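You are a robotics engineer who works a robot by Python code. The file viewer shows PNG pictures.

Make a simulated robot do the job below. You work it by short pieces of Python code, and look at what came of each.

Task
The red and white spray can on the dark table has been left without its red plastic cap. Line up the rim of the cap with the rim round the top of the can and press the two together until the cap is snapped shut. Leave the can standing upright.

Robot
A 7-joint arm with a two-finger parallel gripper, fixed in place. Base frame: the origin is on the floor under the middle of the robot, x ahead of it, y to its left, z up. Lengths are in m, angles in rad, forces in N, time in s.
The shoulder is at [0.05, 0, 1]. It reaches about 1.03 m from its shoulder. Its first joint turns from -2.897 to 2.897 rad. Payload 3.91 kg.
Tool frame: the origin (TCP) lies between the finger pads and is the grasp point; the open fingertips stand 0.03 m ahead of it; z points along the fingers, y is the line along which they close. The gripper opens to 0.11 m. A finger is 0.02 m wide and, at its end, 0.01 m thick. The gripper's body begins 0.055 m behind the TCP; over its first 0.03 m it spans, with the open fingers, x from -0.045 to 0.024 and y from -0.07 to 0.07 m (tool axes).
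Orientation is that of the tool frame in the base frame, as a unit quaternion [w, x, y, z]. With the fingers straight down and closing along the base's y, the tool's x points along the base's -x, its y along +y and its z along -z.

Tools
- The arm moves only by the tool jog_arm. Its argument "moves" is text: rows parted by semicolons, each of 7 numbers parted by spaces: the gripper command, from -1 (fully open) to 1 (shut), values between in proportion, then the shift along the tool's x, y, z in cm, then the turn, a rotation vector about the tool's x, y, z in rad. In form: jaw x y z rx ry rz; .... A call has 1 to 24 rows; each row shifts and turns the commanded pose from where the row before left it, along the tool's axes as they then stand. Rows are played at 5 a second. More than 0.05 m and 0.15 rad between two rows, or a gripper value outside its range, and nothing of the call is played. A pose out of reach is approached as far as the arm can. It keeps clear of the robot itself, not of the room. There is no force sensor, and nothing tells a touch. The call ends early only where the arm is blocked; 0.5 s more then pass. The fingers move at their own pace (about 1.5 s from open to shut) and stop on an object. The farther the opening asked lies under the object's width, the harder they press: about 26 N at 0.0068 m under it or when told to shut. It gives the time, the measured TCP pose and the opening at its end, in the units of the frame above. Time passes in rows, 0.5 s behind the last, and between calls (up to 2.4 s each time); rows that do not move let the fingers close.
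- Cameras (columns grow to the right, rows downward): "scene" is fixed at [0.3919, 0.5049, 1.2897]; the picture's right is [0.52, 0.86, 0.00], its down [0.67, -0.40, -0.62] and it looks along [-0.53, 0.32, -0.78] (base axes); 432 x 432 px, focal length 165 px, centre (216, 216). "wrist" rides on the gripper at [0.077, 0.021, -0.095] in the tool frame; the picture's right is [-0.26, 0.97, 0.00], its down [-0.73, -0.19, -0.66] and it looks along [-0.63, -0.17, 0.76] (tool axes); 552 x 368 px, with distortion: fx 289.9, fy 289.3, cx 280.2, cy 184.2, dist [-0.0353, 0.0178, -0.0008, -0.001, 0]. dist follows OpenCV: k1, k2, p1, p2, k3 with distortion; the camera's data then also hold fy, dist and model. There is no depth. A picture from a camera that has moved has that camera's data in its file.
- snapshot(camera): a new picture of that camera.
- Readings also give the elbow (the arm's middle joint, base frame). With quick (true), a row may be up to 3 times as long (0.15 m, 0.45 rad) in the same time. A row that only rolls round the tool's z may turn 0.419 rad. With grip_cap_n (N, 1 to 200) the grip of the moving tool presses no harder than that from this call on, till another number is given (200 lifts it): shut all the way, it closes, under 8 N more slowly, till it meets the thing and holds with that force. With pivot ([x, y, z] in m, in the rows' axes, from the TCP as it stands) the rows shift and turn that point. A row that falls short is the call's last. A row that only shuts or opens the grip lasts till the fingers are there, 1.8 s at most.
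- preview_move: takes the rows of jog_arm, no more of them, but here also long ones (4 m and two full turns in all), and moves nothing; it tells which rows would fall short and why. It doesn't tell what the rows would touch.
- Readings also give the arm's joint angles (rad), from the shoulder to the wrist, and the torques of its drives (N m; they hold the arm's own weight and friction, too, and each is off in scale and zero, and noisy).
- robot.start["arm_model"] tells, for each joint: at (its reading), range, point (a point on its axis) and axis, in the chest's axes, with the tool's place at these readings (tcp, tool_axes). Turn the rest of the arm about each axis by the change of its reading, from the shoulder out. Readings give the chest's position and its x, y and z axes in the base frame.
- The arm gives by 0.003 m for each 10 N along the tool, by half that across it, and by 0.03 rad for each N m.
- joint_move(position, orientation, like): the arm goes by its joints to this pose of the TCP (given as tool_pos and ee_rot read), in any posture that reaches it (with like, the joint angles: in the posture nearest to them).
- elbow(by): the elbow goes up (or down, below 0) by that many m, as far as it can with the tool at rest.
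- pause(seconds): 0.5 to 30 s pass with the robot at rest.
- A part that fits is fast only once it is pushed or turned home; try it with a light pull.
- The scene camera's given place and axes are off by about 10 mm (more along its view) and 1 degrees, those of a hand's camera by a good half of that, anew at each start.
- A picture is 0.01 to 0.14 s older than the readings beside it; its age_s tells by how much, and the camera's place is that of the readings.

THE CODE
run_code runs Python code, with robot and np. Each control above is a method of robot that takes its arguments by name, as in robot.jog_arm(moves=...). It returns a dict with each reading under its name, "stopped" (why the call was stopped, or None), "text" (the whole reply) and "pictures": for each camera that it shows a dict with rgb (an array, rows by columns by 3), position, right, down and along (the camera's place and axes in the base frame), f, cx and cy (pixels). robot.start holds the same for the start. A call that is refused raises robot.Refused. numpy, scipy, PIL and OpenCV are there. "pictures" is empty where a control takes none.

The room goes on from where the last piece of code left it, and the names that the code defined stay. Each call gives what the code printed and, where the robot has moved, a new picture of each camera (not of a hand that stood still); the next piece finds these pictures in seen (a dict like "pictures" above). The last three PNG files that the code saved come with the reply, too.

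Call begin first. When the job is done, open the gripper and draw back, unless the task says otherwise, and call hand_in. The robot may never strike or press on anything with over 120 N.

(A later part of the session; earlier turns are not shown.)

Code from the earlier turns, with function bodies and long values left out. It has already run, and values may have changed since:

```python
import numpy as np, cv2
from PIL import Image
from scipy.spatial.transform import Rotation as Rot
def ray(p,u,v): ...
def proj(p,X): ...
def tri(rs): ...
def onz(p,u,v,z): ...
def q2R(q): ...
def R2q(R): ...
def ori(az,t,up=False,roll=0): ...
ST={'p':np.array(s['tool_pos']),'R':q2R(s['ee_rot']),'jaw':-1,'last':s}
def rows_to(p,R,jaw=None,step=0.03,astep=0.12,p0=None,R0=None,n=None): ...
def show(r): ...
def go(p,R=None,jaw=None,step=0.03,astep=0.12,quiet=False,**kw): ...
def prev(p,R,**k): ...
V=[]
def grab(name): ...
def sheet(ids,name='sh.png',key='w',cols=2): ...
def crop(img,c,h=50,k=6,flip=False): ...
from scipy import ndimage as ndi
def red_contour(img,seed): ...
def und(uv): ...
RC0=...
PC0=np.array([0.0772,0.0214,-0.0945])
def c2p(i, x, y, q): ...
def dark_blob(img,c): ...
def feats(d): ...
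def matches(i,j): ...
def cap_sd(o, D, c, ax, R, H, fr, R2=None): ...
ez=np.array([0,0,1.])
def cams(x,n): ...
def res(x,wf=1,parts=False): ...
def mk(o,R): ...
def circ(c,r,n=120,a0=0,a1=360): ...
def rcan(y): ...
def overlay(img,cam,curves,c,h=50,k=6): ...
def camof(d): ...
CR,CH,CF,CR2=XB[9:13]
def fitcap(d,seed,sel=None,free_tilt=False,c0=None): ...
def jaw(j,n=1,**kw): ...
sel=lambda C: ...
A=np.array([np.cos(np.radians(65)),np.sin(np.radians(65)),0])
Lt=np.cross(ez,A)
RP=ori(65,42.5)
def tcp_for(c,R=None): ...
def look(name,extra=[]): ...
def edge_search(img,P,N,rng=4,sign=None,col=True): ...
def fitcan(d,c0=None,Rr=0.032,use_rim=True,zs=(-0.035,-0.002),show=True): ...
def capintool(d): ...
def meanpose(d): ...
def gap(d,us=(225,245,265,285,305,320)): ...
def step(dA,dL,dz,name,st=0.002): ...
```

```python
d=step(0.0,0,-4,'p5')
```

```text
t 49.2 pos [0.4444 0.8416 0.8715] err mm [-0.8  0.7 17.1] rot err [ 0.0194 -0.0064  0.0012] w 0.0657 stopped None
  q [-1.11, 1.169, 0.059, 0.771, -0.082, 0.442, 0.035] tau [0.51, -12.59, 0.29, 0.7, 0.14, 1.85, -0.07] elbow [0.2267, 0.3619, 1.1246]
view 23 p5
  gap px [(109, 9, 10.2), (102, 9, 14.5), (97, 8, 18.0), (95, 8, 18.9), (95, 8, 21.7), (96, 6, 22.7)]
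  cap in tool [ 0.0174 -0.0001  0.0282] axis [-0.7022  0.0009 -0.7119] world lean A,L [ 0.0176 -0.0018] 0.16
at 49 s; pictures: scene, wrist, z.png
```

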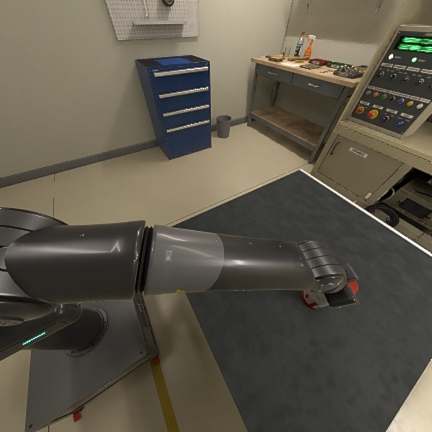

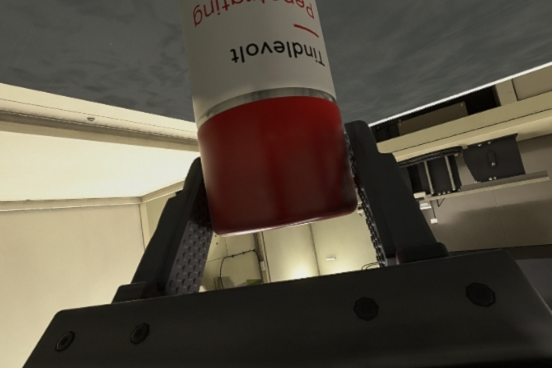

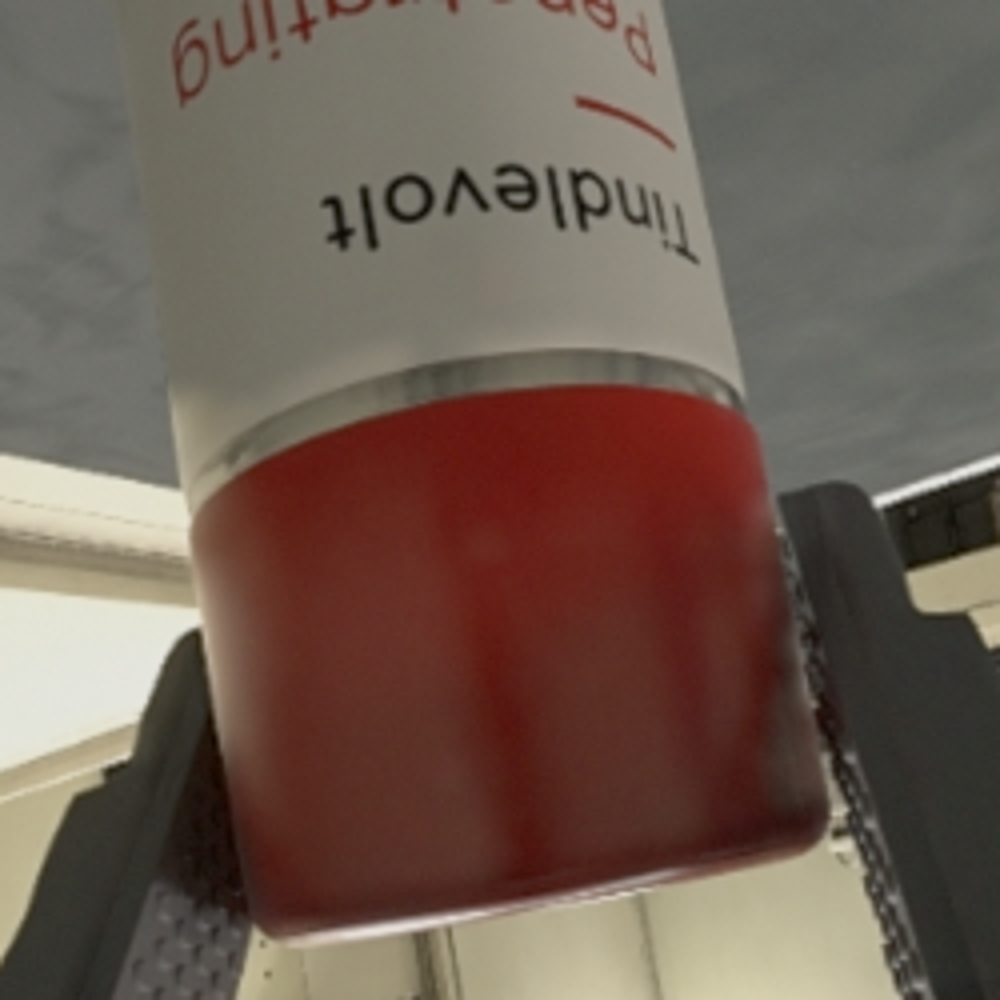

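```python
d=step(-1.2,0,15.5,'unload',0.003)
d=step(0,0,5,'pull',0.0015)
```

```text
t 50.6 pos [0.4443 0.8413 0.8718] err mm [-0.3  1.5  1.9] rot err [ 0.0049 -0.0015  0.0049] w 0.0653 stopped None
  q [-1.108, 1.171, 0.059, 0.763, -0.082, 0.461, 0.031] tau [0.51, -33.23, 0.6, -7.56, 0.1, -0.18, -0.01] elbow [0.2267, 0.3619, 1.1246]
view 24 unload
  gap px [(109, 10, 10.0), (102, 9, 15.0), (98, 9, 17.6), (96, 10, 19.5), (95, 8, 23.9), (97, 7, 21.3)]
  cap in tool [ 0.017  -0.0001  0.0282] axis [-6.939e-01 -7.000e-04 -7.201e-01] world lean A,L [ 0.0189 -0.0006] 0.17
t 51.8 pos [0.4458 0.8399 0.8744] err mm [ 1.2  0.1 -0.5] rot err [-0.0007  0.0024  0.006 ] w 0.0653 stopped None
  q [-1.108, 1.166, 0.063, 0.764, -0.082, 0.473, 0.03] tau [0.75, -37.63, 0.64, -9.68, 0.07, -1.03, 0.02] elbow [0.2244, 0.3629, 1.1286]
view 25 pull
  gap px [(109, 10, 11.1), (102, 10, 16.6), (97, 9, 20.8), (95, 9, 21.9), (95, 8, 26.0), (97, 7, 23.1)]
  cap in tool [ 0.0169 -0.      0.0283] axis [-0.6909 -0.0012 -0.7229] world lean A,L [ 0.023  -0.0021] 0.18
at 52 s; pictures: scene, wrist, z.png
```

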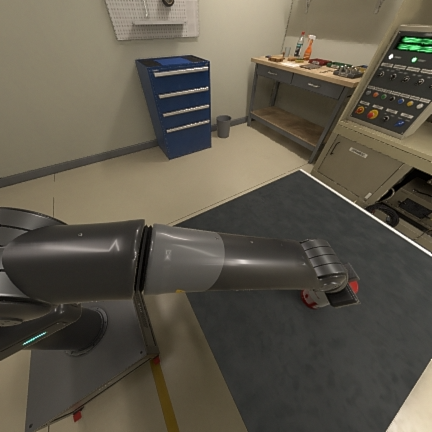

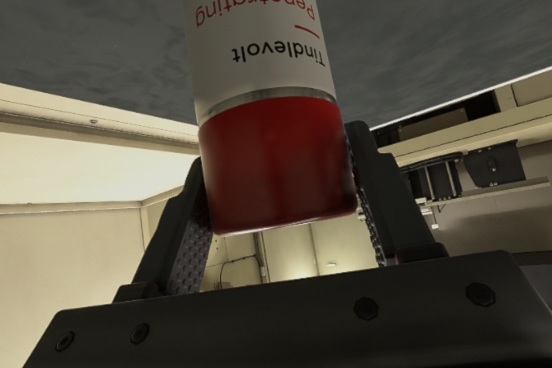

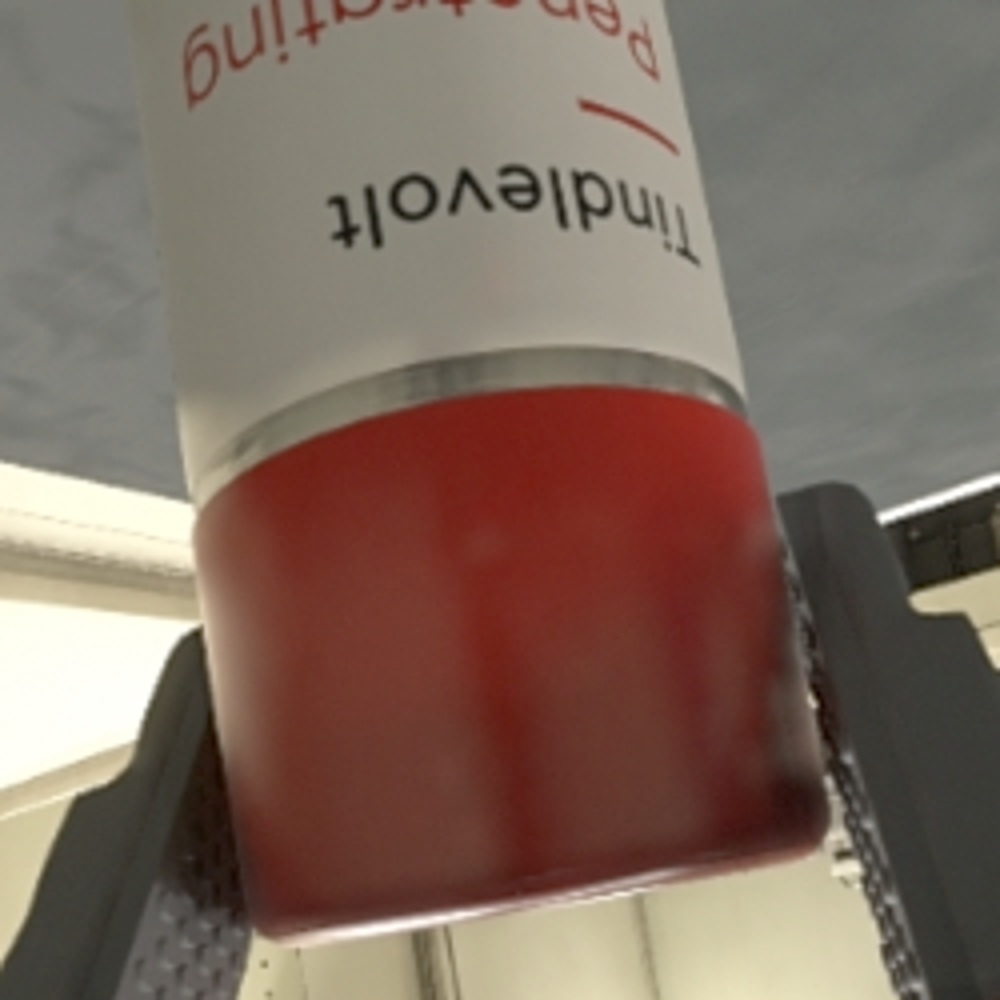

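```python
d=step(0,0,3,'pull2',0.001)
Image.fromarray(np.hstack([crop(V[i]['s']['rgb'],(322,295),25,10) for i in (24,25,26)])).save('z2.png')
```

```text
t 52.9 pos [0.4445 0.8409 0.8774] err mm [-0.1  1.1 -0.5] rot err [-0.0007  0.0024  0.006 ] w 0.0653 stopped None
  q [-1.108, 1.164, 0.063, 0.757, -0.082, 0.482, 0.03] tau [0.63, -37.78, 0.56, -9.64, 0.1, -1.04, 0.02] elbow [0.2265, 0.3613, 1.127]
view 26 pull2
  gap px [(109, 10, 10.4), (102, 10, 14.9), (97, 9, 18.9), (95, 9, 19.9), (95, 8, 23.1), (97, 7, 21.0)]
  cap in tool [0.0169 0.     0.0283] axis [-0.6904 -0.0033 -0.7235] world lean A,L [ 0.0218 -0.0047] 0.13
at 53 s; pictures: scene, wrist, z.png, z2.png
```

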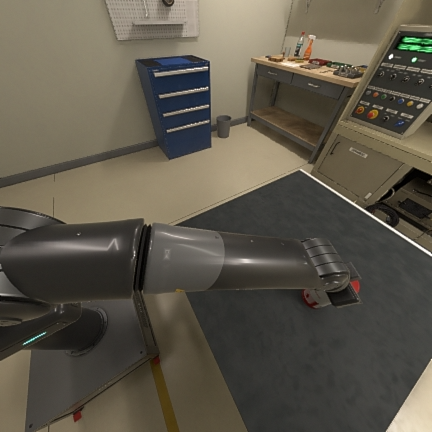

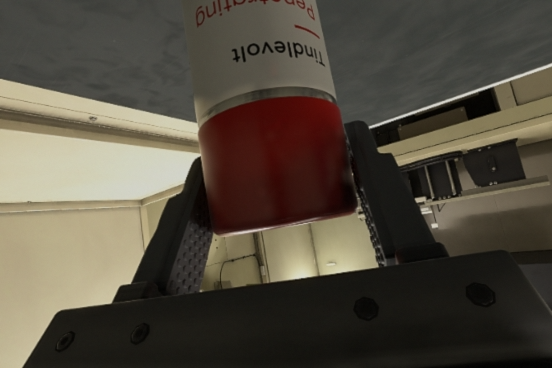

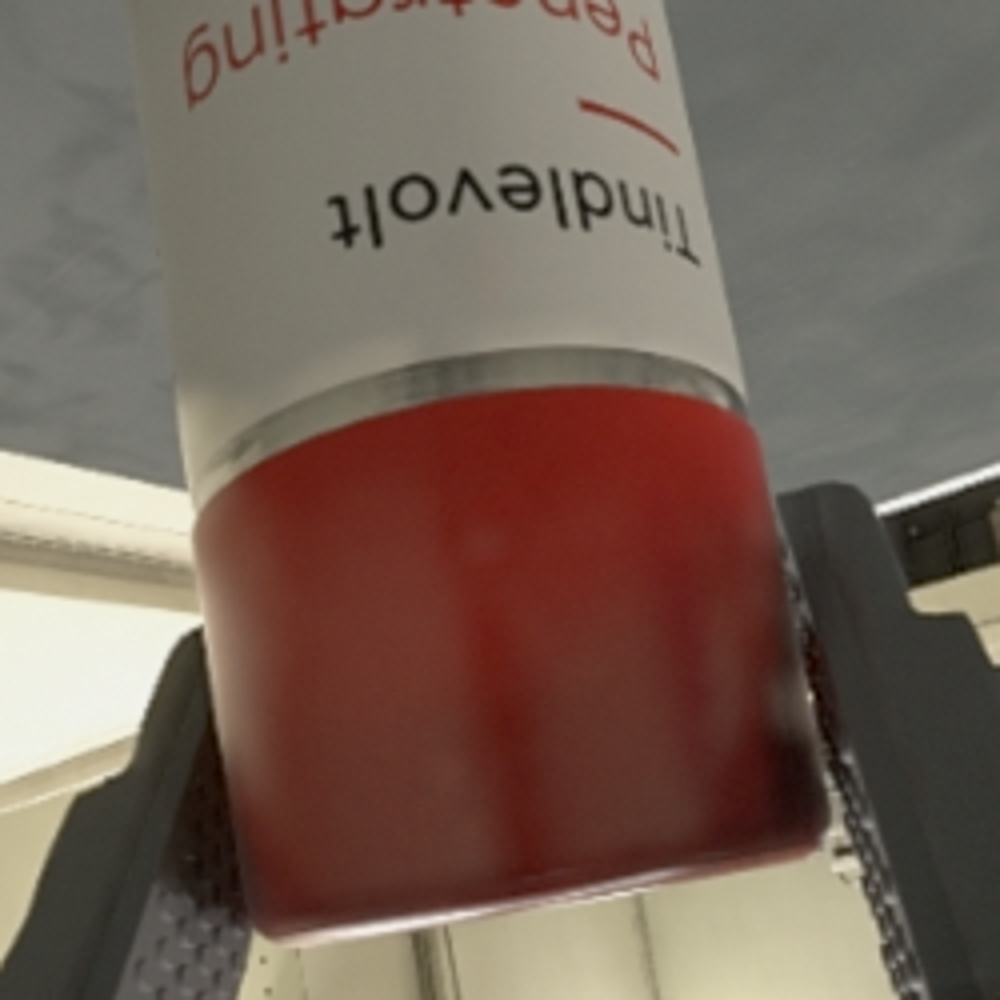

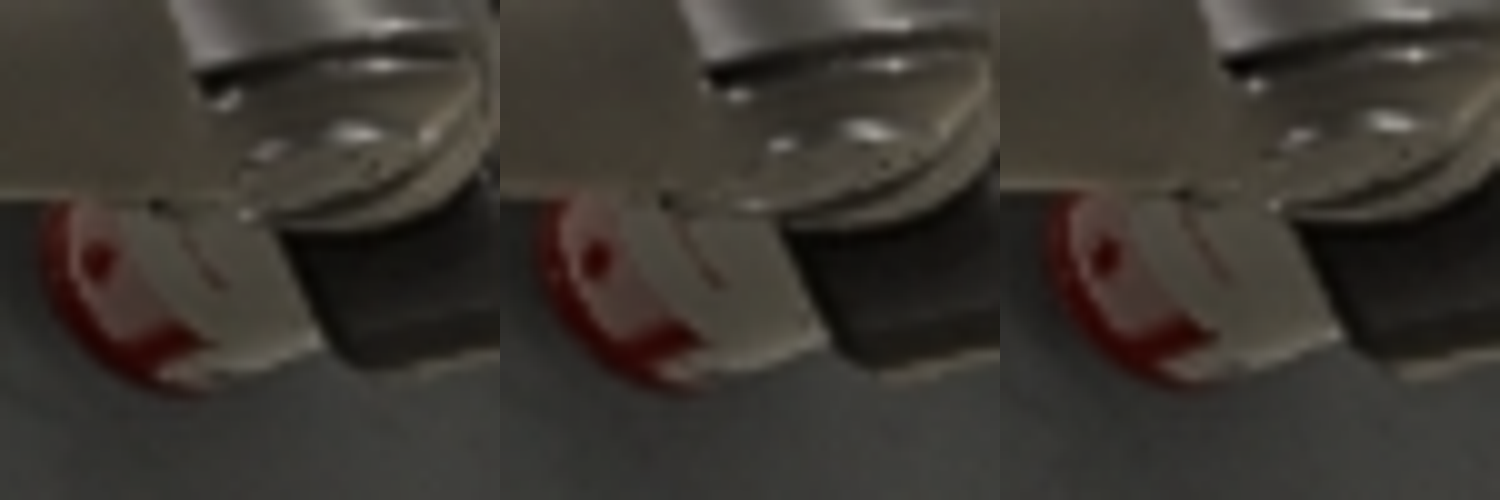

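```python
d=step(0,0,-7,'down',0.0012)
jaw(-0.35,2);jaw(-1,1)
d=grab('released');camof(d);gap(d)
y=capintool(d);print(y)
c,cb=fitcan(d,c0=[0.4475,0.8468,0.836],Rr=0.0321,zs=(-0.04,-0.004))
```

```text
t 54.2 pos [0.4438 0.8408 0.8721] err mm [-0.8  1.   1.2] rot err [ 0.002  -0.0004  0.0036] w 0.0653 stopped None
  q [-1.108, 1.168, 0.061, 0.766, -0.082, 0.466, 0.031] tau [0.39, -35.83, 0.29, -8.57, -0.01, -0.69, 0.07] elbow [0.2274, 0.3609, 1.1281]
view 27 down
  gap px [(109, 10, 9.8), (102, 10, 14.6), (97, 9, 18.5), (95, 9, 19.2), (95, 8, 21.8), (97, 8, 20.7)]
  cap in tool [0.0168 0.     0.0283] axis [-0.6891 -0.0021 -0.7247] world lean A,L [ 0.0152 -0.0022] 0.18
t 55.2 pos [0.4436 0.8408 0.8717] err mm [-1.   1.   0.8] rot err [ 0.0034 -0.0025  0.0042] w 0.0742 stopped None
  q [-1.108, 1.168, 0.061, 0.768, -0.084, 0.463, 0.031] tau [0.69, -34.62, 0.55, -8.37, 0.1, -0.65, 0.0] elbow [0.2274, 0.3609, 1.1281]
t 56.4 pos [0.4441 0.8405 0.8715] err mm [-0.5  0.7  0.6] rot err [ 0.0034 -0.0025  0.0042] w 0.1099 stopped None
  q [-1.108, 1.169, 0.061, 0.768, -0.084, 0.463, 0.031] tau [0.71, -35.03, 0.55, -8.3, 0.09, -0.65, 0.01] elbow [0.2274, 0.3609, 1.1281]
view 28 released
  gap px [(110, 10, 9.5), (103, 10, 14.5), (98, 9, 17.1), (96, 10, 15.6), (95, 8, 17.6), (97, 7, 16.2)]
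  cap in tool [0.0169 0.0002 0.0276] axis [-6.887e-01  5.000e-04 -7.250e-01] world lean A,L [0.0139 0.0012] 0.16
[0.44646332 0.84695736 0.84001718 0.00475683 0.01313965]
released can [0.4464 0.8469 0.8367] cap-can A,L,z mm [ 1.13 -0.09 -0.33] med 0.07 40 40
at 56 s; pictures: scene, wrist, z.png, z2.png
```

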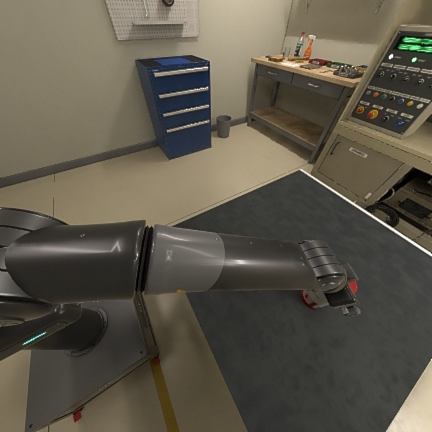

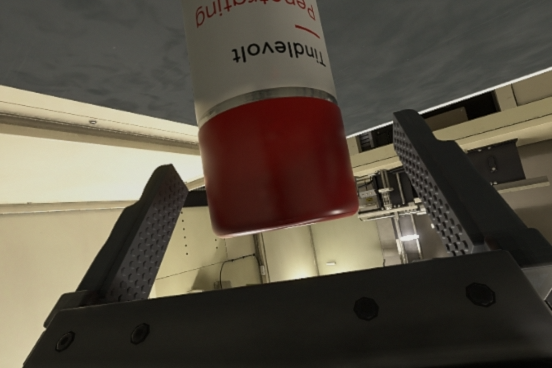

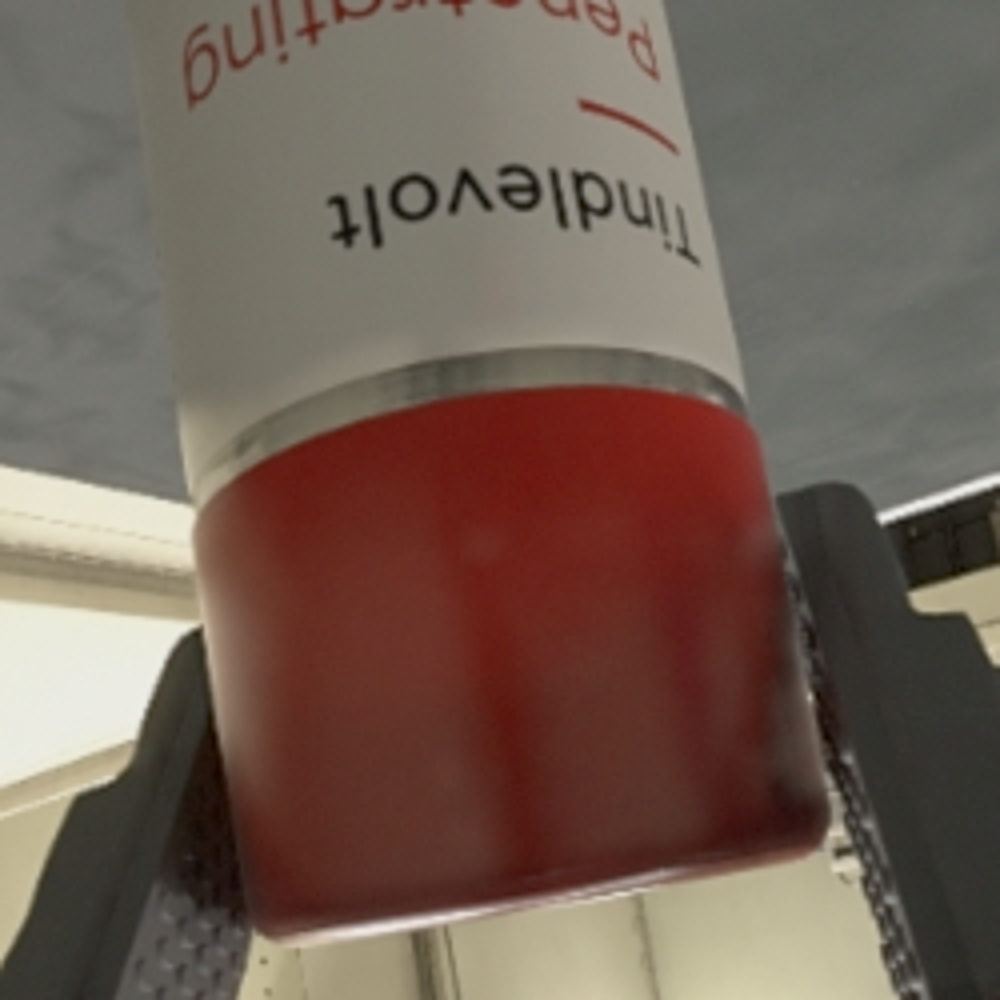

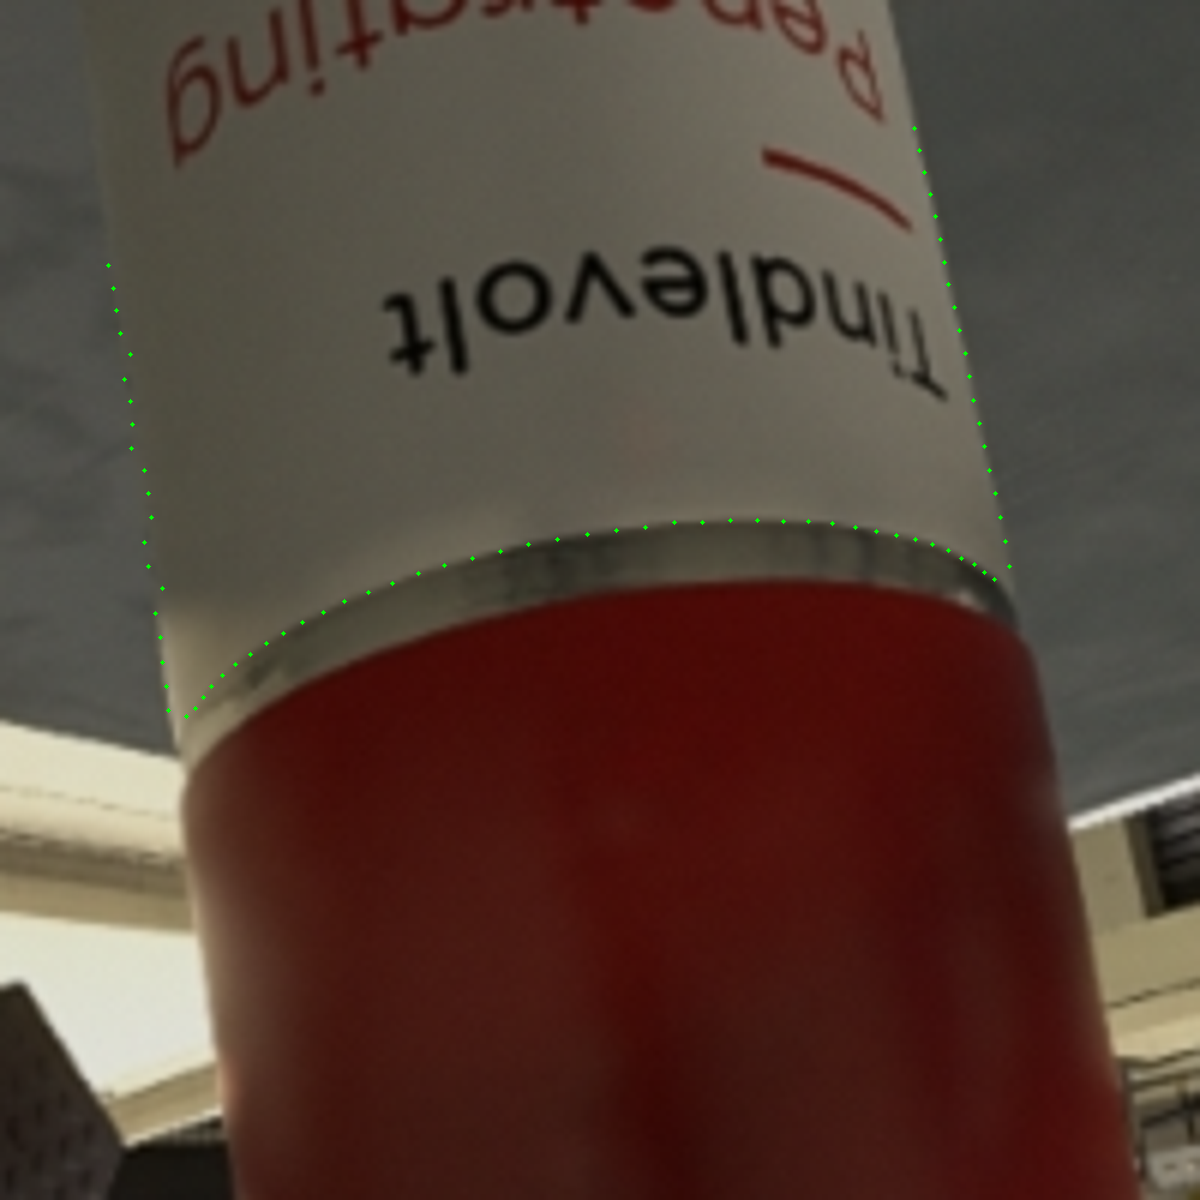

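```python
P_REL=ST['p'].copy()
TOP=np.array([0.4468,0.8468,0.886]);TIP=np.array([0.0097,0,0.0289])
pp=TOP-RP@TIP-A*0.002;print(pp)
go([pp[0],pp[1],pp[2]+0.02],step=0.012,quiet=True)
jaw(1,1)
go(pp+ez*0.004,step=0.004);d=grab('abovetop');o,R=camof(d);cam=mk(o,R)
im=(255*(d['w']['rgb']/255.)**0.7).astype(np.uint8)
Image.fromarray(overlay(im,cam,[(circ(TOP,0.027,60),(0,255,0)),(circ(TOP,0.001,10),(0,255,255))],(272,115),115,4)).save('z.png')
```

```text
[0.44072572 0.83377367 0.91386054]
t 59.9 pos [0.4406 0.8345 0.934 ] err mm [-0.1  0.7  0.1] rot err [ 0.0034 -0.0025  0.0042] w 0.0 stopped None
  q [-1.108, 1.079, 0.065, 0.787, -0.082, 0.534, 0.031] tau [0.64, -34.29, 0.56, -8.38, 0.06, -0.66, 0.0] elbow [0.2176, 0.3481, 1.165]
t 61.4 pos [0.4411 0.8351 0.9188] err mm [0.4 1.3 0.9] rot err [ 0.0034 -0.0025  0.0042] w 0.0 stopped None
  q [-1.107, 1.091, 0.065, 0.806, -0.084, 0.501, 0.033] tau [0.44, -34.77, 0.41, -8.26, 0.09, -0.6, 0.04] elbow [0.2224, 0.3504, 1.1606]
view 29 abovetop
at 61 s; pictures: scene, wrist, z.png
```

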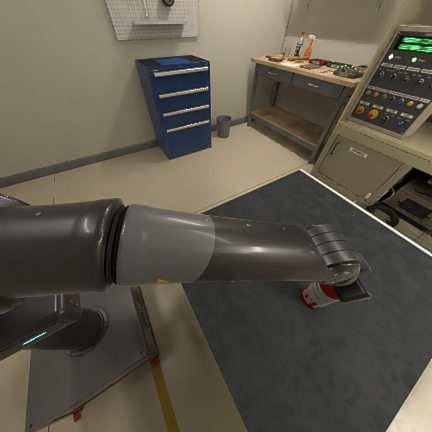

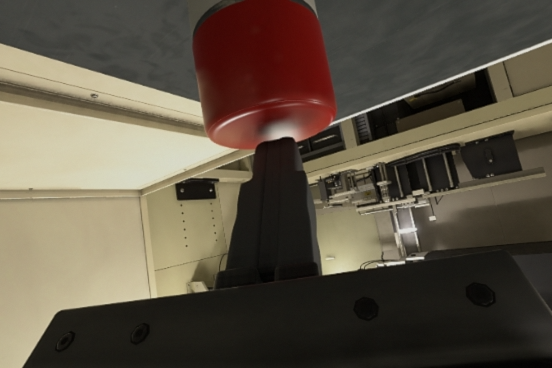

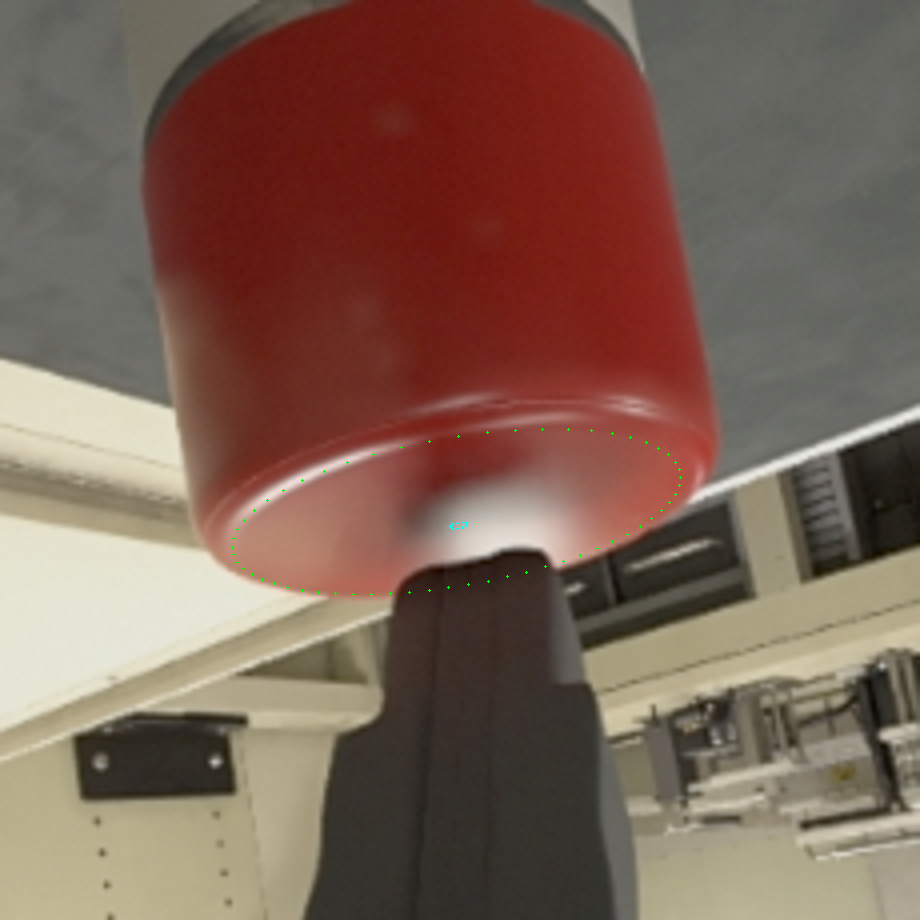

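```python
def press(dA,dL,dz,name,st=0.003):
    go(ST['p']+(dA*A+dL*Lt+dz*ez)/1000,step=st);d=grab(name);camof(d)
    y,C,r=fitcap(d,(260,70),sel=lambda C:np.isfinite(C[:,0])&~((C[:,0]>248)&(C[:,0]<305)&(C[:,1]>115)),free_tilt=True,c0=TOP-ez*CH)
    tip=d['pm']+d['Rm']@TIP
    print('  cap',np.round(y[:3],4),'lean A,L',np.round([y[3:5]@A[:2],y[3:5]@Lt[:2]],3),'tip-top',np.round(np.array([A,Lt,ez])@(tip-y[:3]-np.array([y[3],y[4],1])*CH)*1000,1),'F~',round((ST['last']['joint torques'][1]+34.7)/0.93,1))
    im=(255*(d['w']['rgb']/255.)**0.7).astype(np.uint8)
    Image.fromarray(crop(im,(272,115),115,4)).save('z.png');return d
d=press(0,0,-8,'t1')
d=press(0,0,-7,'t2')
d=press(0,0,-6,'t3')
```

```text
t 62.2 pos [0.4409 0.8348 0.9142] err mm [0.2 1.  4.3] rot err [ 0.0044 -0.0041  0.0039] w 0.0 stopped None
  q [-1.108, 1.094, 0.063, 0.812, -0.086, 0.487, 0.035] tau [0.47, -27.2, 0.86, -5.16, 0.29, 0.18, -0.02] elbow [0.2226, 0.3547, 1.1588]
view 30 t1
  cap [0.4462 0.8463 0.8399] lean A,L [ 0.018 -0.002] tip-top [-0.5  0.1  0.2] F~ 8.1
t 63.3 pos [0.4408 0.8345 0.9138] err mm [ 0.1  0.7 10.9] rot err [ 0.0155 -0.012   0.0016] w 0.0 stopped None
  q [-1.108, 1.089, 0.061, 0.826, -0.086, 0.468, 0.037] tau [-1.05, -18.17, 0.87, -1.42, 0.33, 1.43, 0.07] elbow [0.2214, 0.3506, 1.156]
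view 31 t2
  cap [0.4464 0.8464 0.8407] lean A,L [0.015 0.001] tip-top [-0.5  0.  -0. ] F~ 17.8
t 64.0 pos [0.4414 0.8345 0.9137] err mm [ 0.7  0.7 16.8] rot err [ 0.0232 -0.0124  0.0021] w 0.0 stopped None
  q [-1.107, 1.089, 0.061, 0.829, -0.086, 0.457, 0.037] tau [0.23, -11.32, 0.61, 1.73, 0.27, 2.15, -0.01] elbow [0.2212, 0.3525, 1.1601]
view 32 t3
  cap [0.4465 0.8466 0.8405] lean A,L [ 0.017 -0.005] tip-top [-0.5  0.  -0.1] F~ 25.1
at 64 s; pictures: scene, wrist, z.png
```

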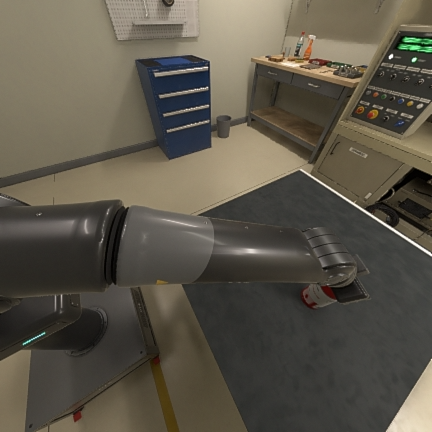

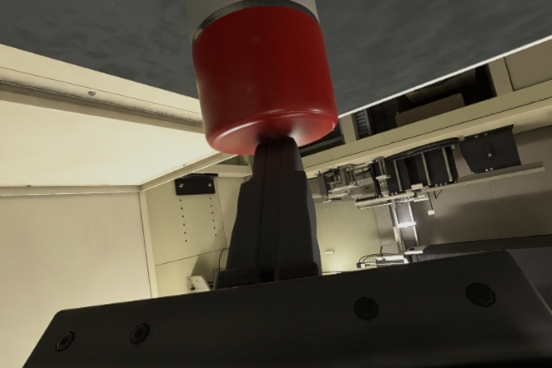

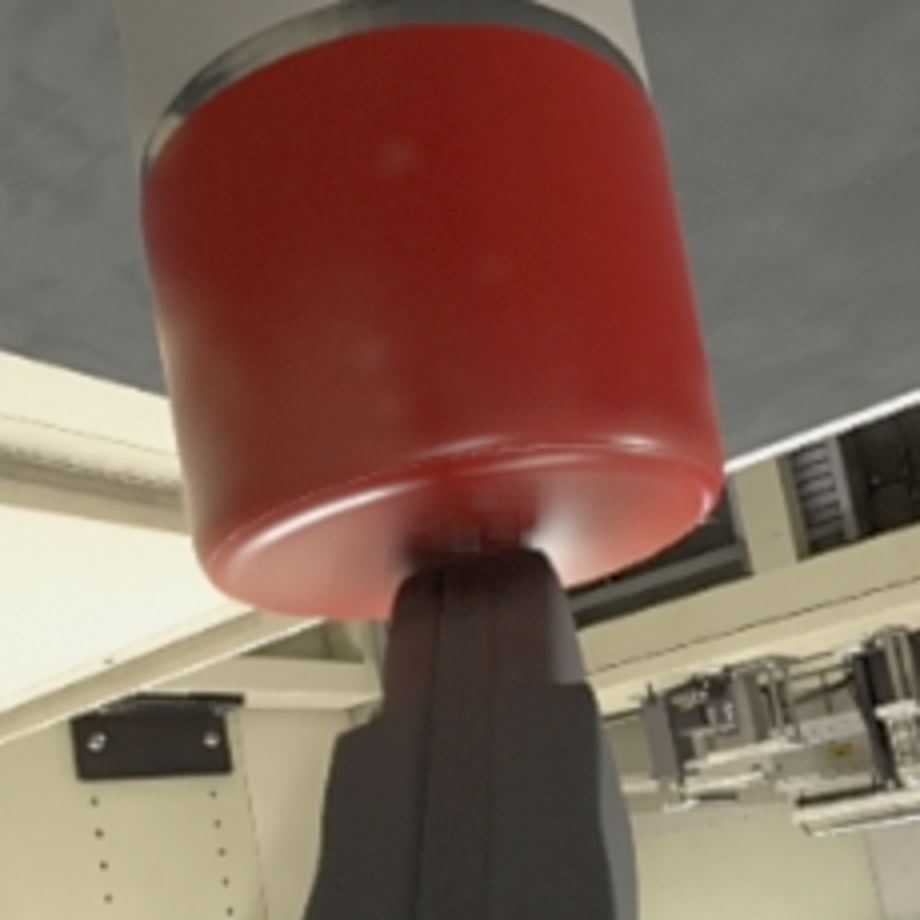

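```python
for k in range(3):
    d=press(0,0,-6,'t%d'%(4+k))
    r=ST['last']
    if r['stopped'] or r['tool_pos'][2]<0.9118 or abs((np.array(r['tool_pos'])-pp)@A)>0.004: print('halt');break
```

```text
t 64.9 pos [0.4417 0.8345 0.9129] err mm [ 1.   0.7 22. ] rot err [ 0.0313 -0.0147  0.0038] w 0.0 stopped None
  q [-1.107, 1.086, 0.061, 0.841, -0.086, 0.442, 0.037] tau [0.41, -3.31, -0.05, 5.19, 0.2, 3.26, 0.02] elbow [0.2202, 0.35, 1.1588]
view 33 t4
  cap [0.4468 0.8468 0.8405] lean A,L [ 0.017 -0.004] tip-top [-0.5  0.  -0.2] F~ 33.8
t 65.7 pos [0.4418 0.8342 0.9127] err mm [ 1.1  0.4 27.8] rot err [ 0.0375 -0.0182  0.0011] w 0.0 stopped None
  q [-1.107, 1.082, 0.061, 0.852, -0.086, 0.424, 0.038] tau [0.39, 4.39, -0.18, 8.72, 0.2, 4.44, 0.05] elbow [0.2225, 0.3469, 1.1605]
view 34 t5
  cap [0.4473 0.8464 0.8402] lean A,L [ 0.017 -0.006] tip-top [-0.5  0.1 -0.3] F~ 42.0
t 66.7 pos [0.4409 0.8357 0.9132] err mm [ 0.2  1.9 34.3] rot err [ 0.053  -0.0251  0.0058] w 0.0 stopped None
  q [-1.108, 1.086, 0.058, 0.855, -0.087, 0.401, 0.042] tau [0.65, 14.38, -0.06, 13.84, 0.3, 6.6, -0.03] elbow [0.2211, 0.3512, 1.1612]
view 35 t6
  cap [0.4463 0.8464 0.8404] lean A,L [ 0.017 -0.003] tip-top [ 2.1  0.8 -0.3] F~ 52.8
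at 67 s; pictures: scene, wrist, z.png
```

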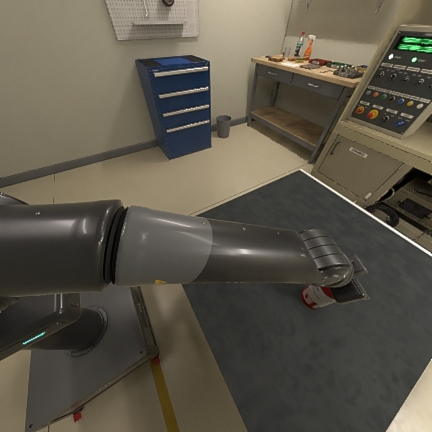

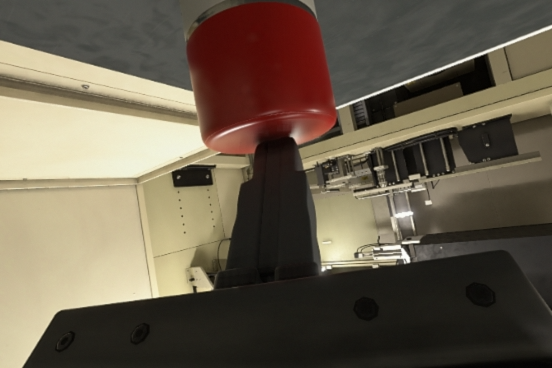

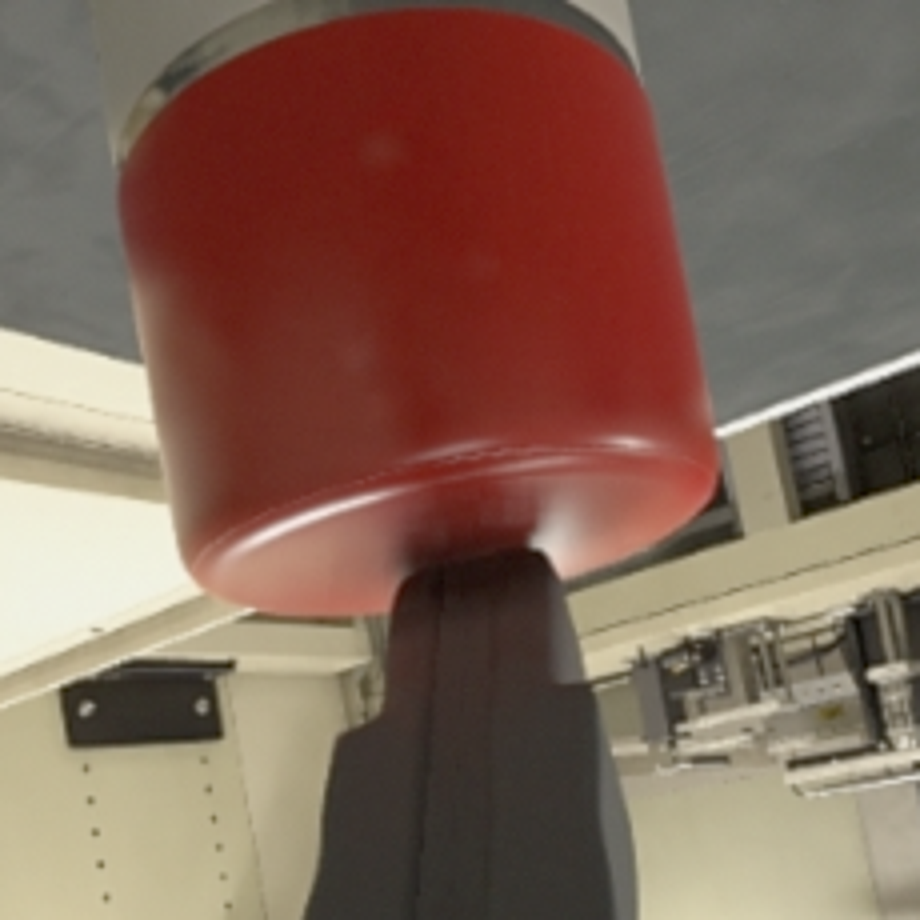

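```python
d=press(0,0,18,'u1',0.003)
d=press(1.5,0.5,12,'u2',0.002)
d=press(0,0,14,'u3',0.002)
```

```text
t 68.2 pos [0.441  0.8356 0.9137] err mm [ 0.3  1.8 16.8] rot err [ 0.0349 -0.0155  0.0034] w 0.0 stopped None
  q [-1.107, 1.089, 0.063, 0.834, -0.086, 0.44, 0.038] tau [-0.03, -8.99, 0.1, 3.59, 0.15, 3.66, 0.04] elbow [0.2184, 0.3521, 1.1588]
view 36 u1
  cap [0.4462 0.846  0.8405] lean A,L [ 0.014 -0.001] tip-top [ 2.2  0.5 -0.2] F~ 27.6
t 70.0 pos [0.442  0.8366 0.9145] err mm [1.1 1.3 5.6] rot err [ 0.0145 -0.0082  0.0046] w 0.0 stopped None
  q [-1.108, 1.098, 0.061, 0.806, -0.087, 0.48, 0.038] tau [-0.03, -23.54, 1.11, -3.39, 0.38, 1.29, -0.01] elbow [0.2203, 0.3528, 1.1565]
view 37 u2
  cap [0.4463 0.8458 0.841 ] lean A,L [ 0.011 -0.001] tip-top [2.2 0.6 0. ] F~ 12.0
t 72.0 pos [0.4408 0.8355 0.9233] err mm [-0.1  0.2  0.4] rot err [ 0.003  -0.0019  0.0032] w 0.0 stopped None
  q [-1.108, 1.093, 0.065, 0.792, -0.086, 0.515, 0.035] tau [0.63, -34.22, 0.62, -8.51, 0.09, -0.64, -0.01] elbow [0.223, 0.3514, 1.1603]
view 38 u3
  cap [0.4461 0.8458 0.8409] lean A,L [ 0.016 -0.001] tip-top [0.4 1.1 8.5] F~ 0.5
at 72 s; pictures: scene, wrist, z.png
```

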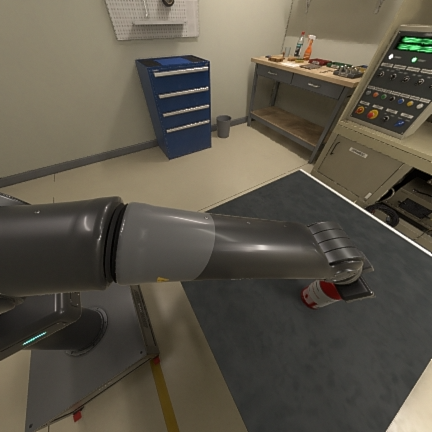

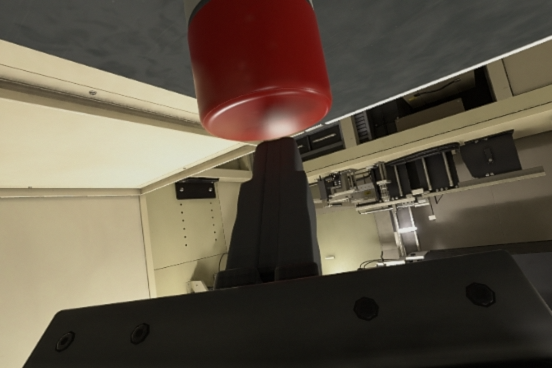

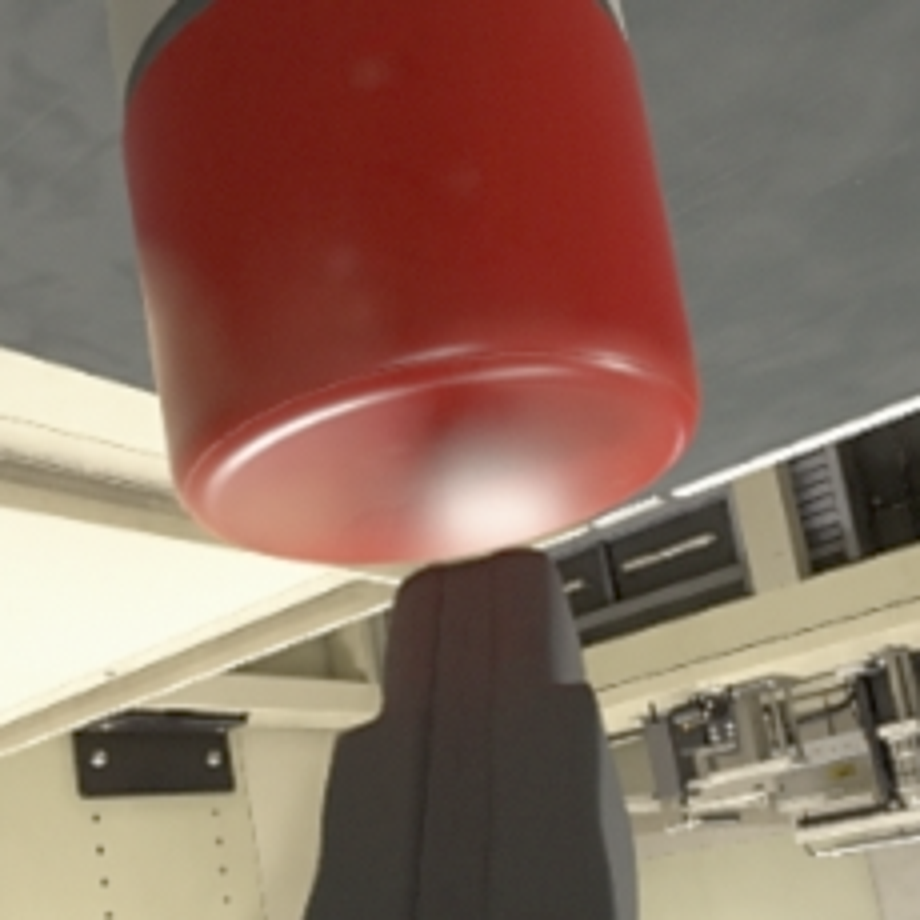

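```python
go(ST['p']+ez*0.01,quiet=True);jaw(-1,1)
pr=np.array([P_REL[0]-0.0003,P_REL[1]-0.0006,P_REL[2]+0.002])
go([pr[0],pr[1],ST['p'][2]],quiet=True)
go(pr,step=0.012);d=grab('re');camof(d);gap(d);capintool(d)
jaw(-0.3);jaw(1,3,grip_cap_n=7);jaw(1,3,grip_cap_n=200)
d=step(0,0,0.01,'regrip')
d=step(0,0,8,'pull3',0.0015)
```

```text
t 74.4 pos [0.4426 0.8367 0.9321] err mm [ 1.7  1.4 -0.8] rot err [ 0.003  -0.0019  0.0032] w 0.1099 stopped None
  q [-1.107, 1.084, 0.066, 0.784, -0.086, 0.531, 0.033] tau [0.57, -34.3, 0.56, -8.47, 0.08, -0.67, 0.01] elbow [0.2223, 0.35, 1.1615]
t 76.4 pos [0.4443 0.8411 0.8722] err mm [-0.   1.9 -0.7] rot err [ 0.002  -0.0004  0.0036] w 0.1099 stopped None
  q [-1.107, 1.161, 0.065, 0.784, -0.089, 0.456, 0.035] tau [0.57, -34.17, 0.56, -8.48, 0.08, -0.73, -0.01] elbow [0.2262, 0.3582, 1.1317]
view 39 re
  gap px [(110, 10, 9.6), (103, 10, 14.0), (97, 8, 17.5), (95, 9, 15.9), (95, 8, 16.7), (97, 8, 18.5)]
  cap in tool [0.016  0.0004 0.0298] axis [-0.6866  0.0008 -0.727 ] world lean A,L [0.0121 0.0007] 0.13
t 77.4 pos [0.4443 0.8413 0.8726] err mm [-0.   2.1 -0.3] rot err [ 0.002  -0.0004  0.0036] w 0.0718 stopped None
  q [-1.107, 1.161, 0.065, 0.782, -0.089, 0.457, 0.035] tau [0.65, -34.95, 0.52, -8.35, 0.05, -0.66, 0.01] elbow [0.2262, 0.3582, 1.1317]
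t 78.8 pos [0.4441 0.8416 0.8725] err mm [-0.2  2.4 -0.4] rot err [ 0.0013 -0.0008  0.0052] w 0.0661 stopped None
  q [-1.108, 1.162, 0.063, 0.778, -0.089, 0.459, 0.035] tau [1.11, -34.36, 0.34, -7.87, 0.07, -0.63, 0.0] elbow [0.2262, 0.3582, 1.1317]
t 79.5 pos [0.444  0.8416 0.8725] err mm [-0.3  2.4 -0.4] rot err [ 0.0004 -0.0014  0.003 ] w 0.0652 stopped None
  q [-1.108, 1.161, 0.063, 0.78, -0.089, 0.457, 0.037] tau [0.82, -33.97, 0.44, -7.92, 0.1, -0.57, 0.03] elbow [0.2262, 0.3582, 1.1317]
t 79.8 pos [0.444  0.8416 0.8725] err mm [-0.3  2.4 -0.4] rot err [ 0.0004 -0.0014  0.003 ] w 0.0652 stopped None
  q [-1.108, 1.161, 0.063, 0.78, -0.089, 0.457, 0.037] tau [1.06, -33.91, 0.52, -7.94, 0.14, -0.56, -0.02] elbow [0.2262, 0.3582, 1.1317]
view 40 regrip
  gap px [(109, 10, 9.2), (102, 10, 14.2), (97, 9, 18.4), (95, 9, 16.3), (94, 8, 20.8), (96, 7, 23.0)]
  cap in tool [ 0.0165 -0.      0.0296] axis [-0.6893 -0.0017 -0.7245] world lean A,L [ 0.0165 -0.0003] 0.14
t 81.5 pos [0.4446 0.841  0.8807] err mm [ 0.3  1.8 -0.2] rot err [ 0.0004 -0.0014  0.003 ] w 0.0652 stopped None
  q [-1.108, 1.157, 0.065, 0.768, -0.089, 0.475, 0.035] tau [0.79, -37.72, 0.79, -9.58, 0.07, -0.98, -0.03] elbow [0.2291, 0.3589, 1.1349]
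view 41 pull3
  gap px [(109, 10, 10.6), (102, 10, 16.3), (97, 9, 20.4), (95, 9, 18.7), (94, 8, 24.0), (96, 7, 23.7)]
  cap in tool [0.0165 0.     0.0298] axis [-0.6893 -0.0042 -0.7245] world lean A,L [ 0.0177 -0.0027] 0.11
at 82 s; pictures: scene, wrist, z.png
```

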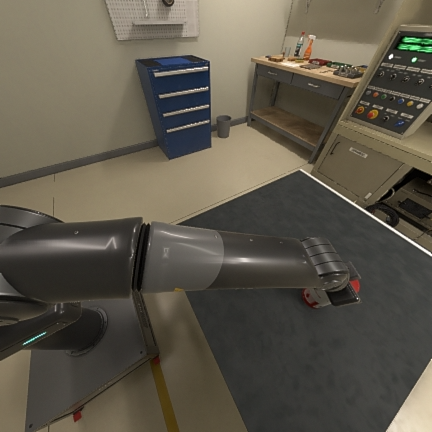

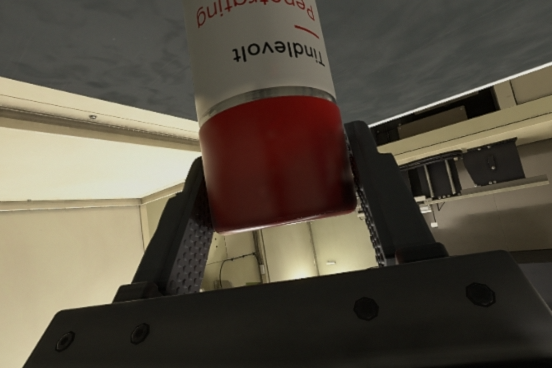

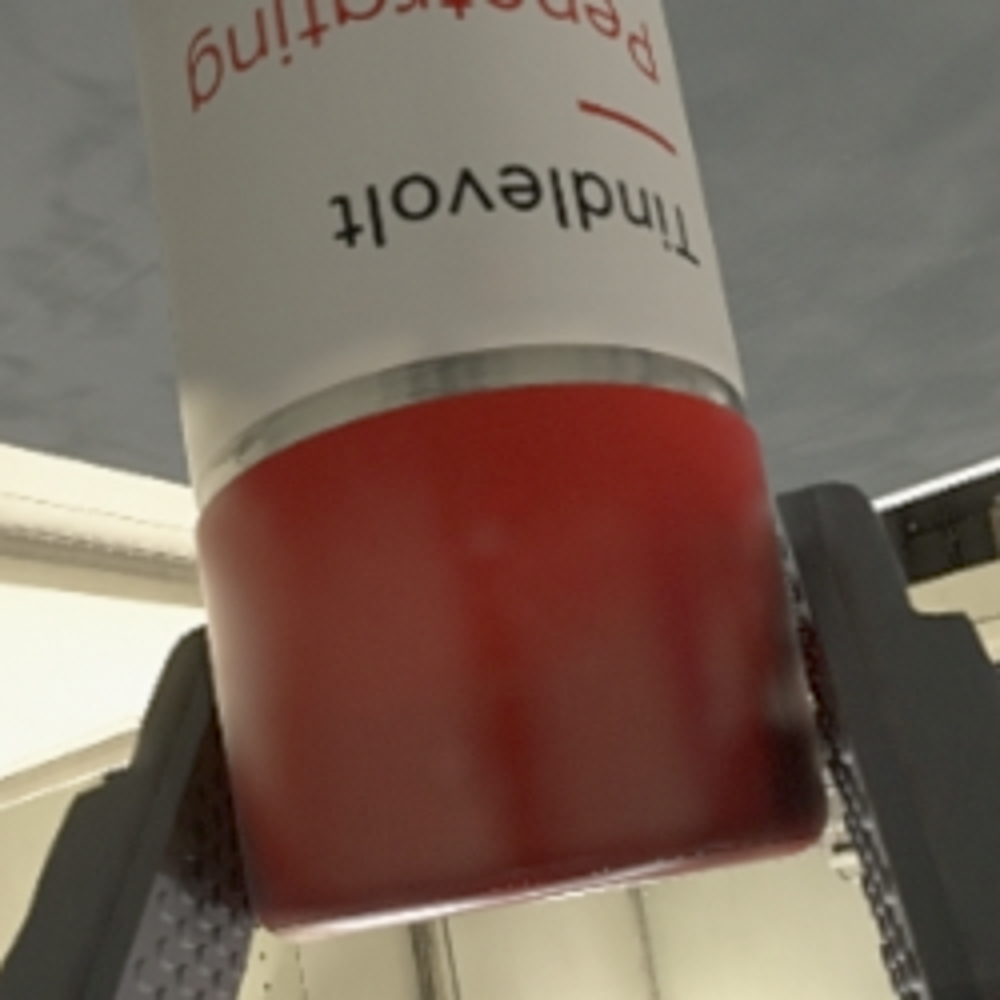

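```python
d=step(0,0,-9,'down2',0.0012)
jaw(-0.35,2);jaw(-1,1)
go(ST['p']-A*0.10+ez*0.005,step=0.012,quiet=True);grab('f0')
go([0.435,0.735,0.88],ori(85,44),quiet=True);grab('f1')
go([0.39,0.74,0.88],ori(60,44),quiet=True)
go([0.345,0.785,0.88],ori(35,44),quiet=True);grab('f2')
go([0.25,0.65,0.97],ori(55,25));grab('f3')
n=len(V);sheet([n-4,n-3,n-2,n-1])
Image.fromarray(crop(V[-1]['s']['rgb'],(325,292),40,9)).save('z.png')
```

```text
t 83.3 pos [0.443  0.8393 0.8731] err mm [-1.3  0.1  1.2] rot err [ 0.0004 -0.0014  0.003 ] w 0.0652 stopped None
  q [-1.108, 1.161, 0.063, 0.78, -0.089, 0.459, 0.037] tau [0.54, -35.02, 0.35, -8.8, 0.06, -0.79, 0.04] elbow [0.2259, 0.3646, 1.1302]
view 42 down2
  gap px [(109, 10, 9.4), (102, 10, 14.1), (97, 9, 18.4), (95, 9, 16.4), (94, 8, 20.7), (96, 7, 22.3)]
  cap in tool [ 0.0165 -0.0001  0.0297] axis [-0.6884 -0.0012 -0.7253] world lean A,L [ 0.0154 -0.0006] 0.15
t 84.5 pos [0.4425 0.8383 0.8713] err mm [-1.8 -0.9 -0.6] rot err [ 0.0004 -0.0014  0.003 ] w 0.0742 stopped None
  q [-1.108, 1.164, 0.063, 0.778, -0.089, 0.457, 0.037] tau [0.73, -35.2, 0.63, -8.21, 0.09, -0.65, 0.02] elbow [0.2286, 0.3616, 1.1286]
t 85.7 pos [0.4441 0.8409 0.8709] err mm [-0.2  1.7 -1. ] rot err [ 0.0004 -0.0014  0.003 ] w 0.1097 stopped None
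  q [-1.108, 1.162, 0.063, 0.778, -0.089, 0.459, 0.037] tau [0.64, -34.82, 0.5, -8.24, 0.07, -0.64, 0.01] elbow [0.2286, 0.3616, 1.1286]
view 43 f0
view 44 f1
view 45 f2
t 93.4 pos [0.2492 0.6517 0.9695] err mm [-0.8  1.7 -0.5] rot err [ 0.0008 -0.0023  0.0028] w 0.1097 stopped None
  q [-1.597, 0.55, -0.384, 1.639, 0.096, 0.571, 0.274] tau [0.39, -23.33, -2.41, -7.41, -0.02, -0.47, -0.02] elbow [0.0541, 0.252, 1.3378]
view 46 f3
at 93 s; pictures: scene, wrist, sh.png, z.png
```

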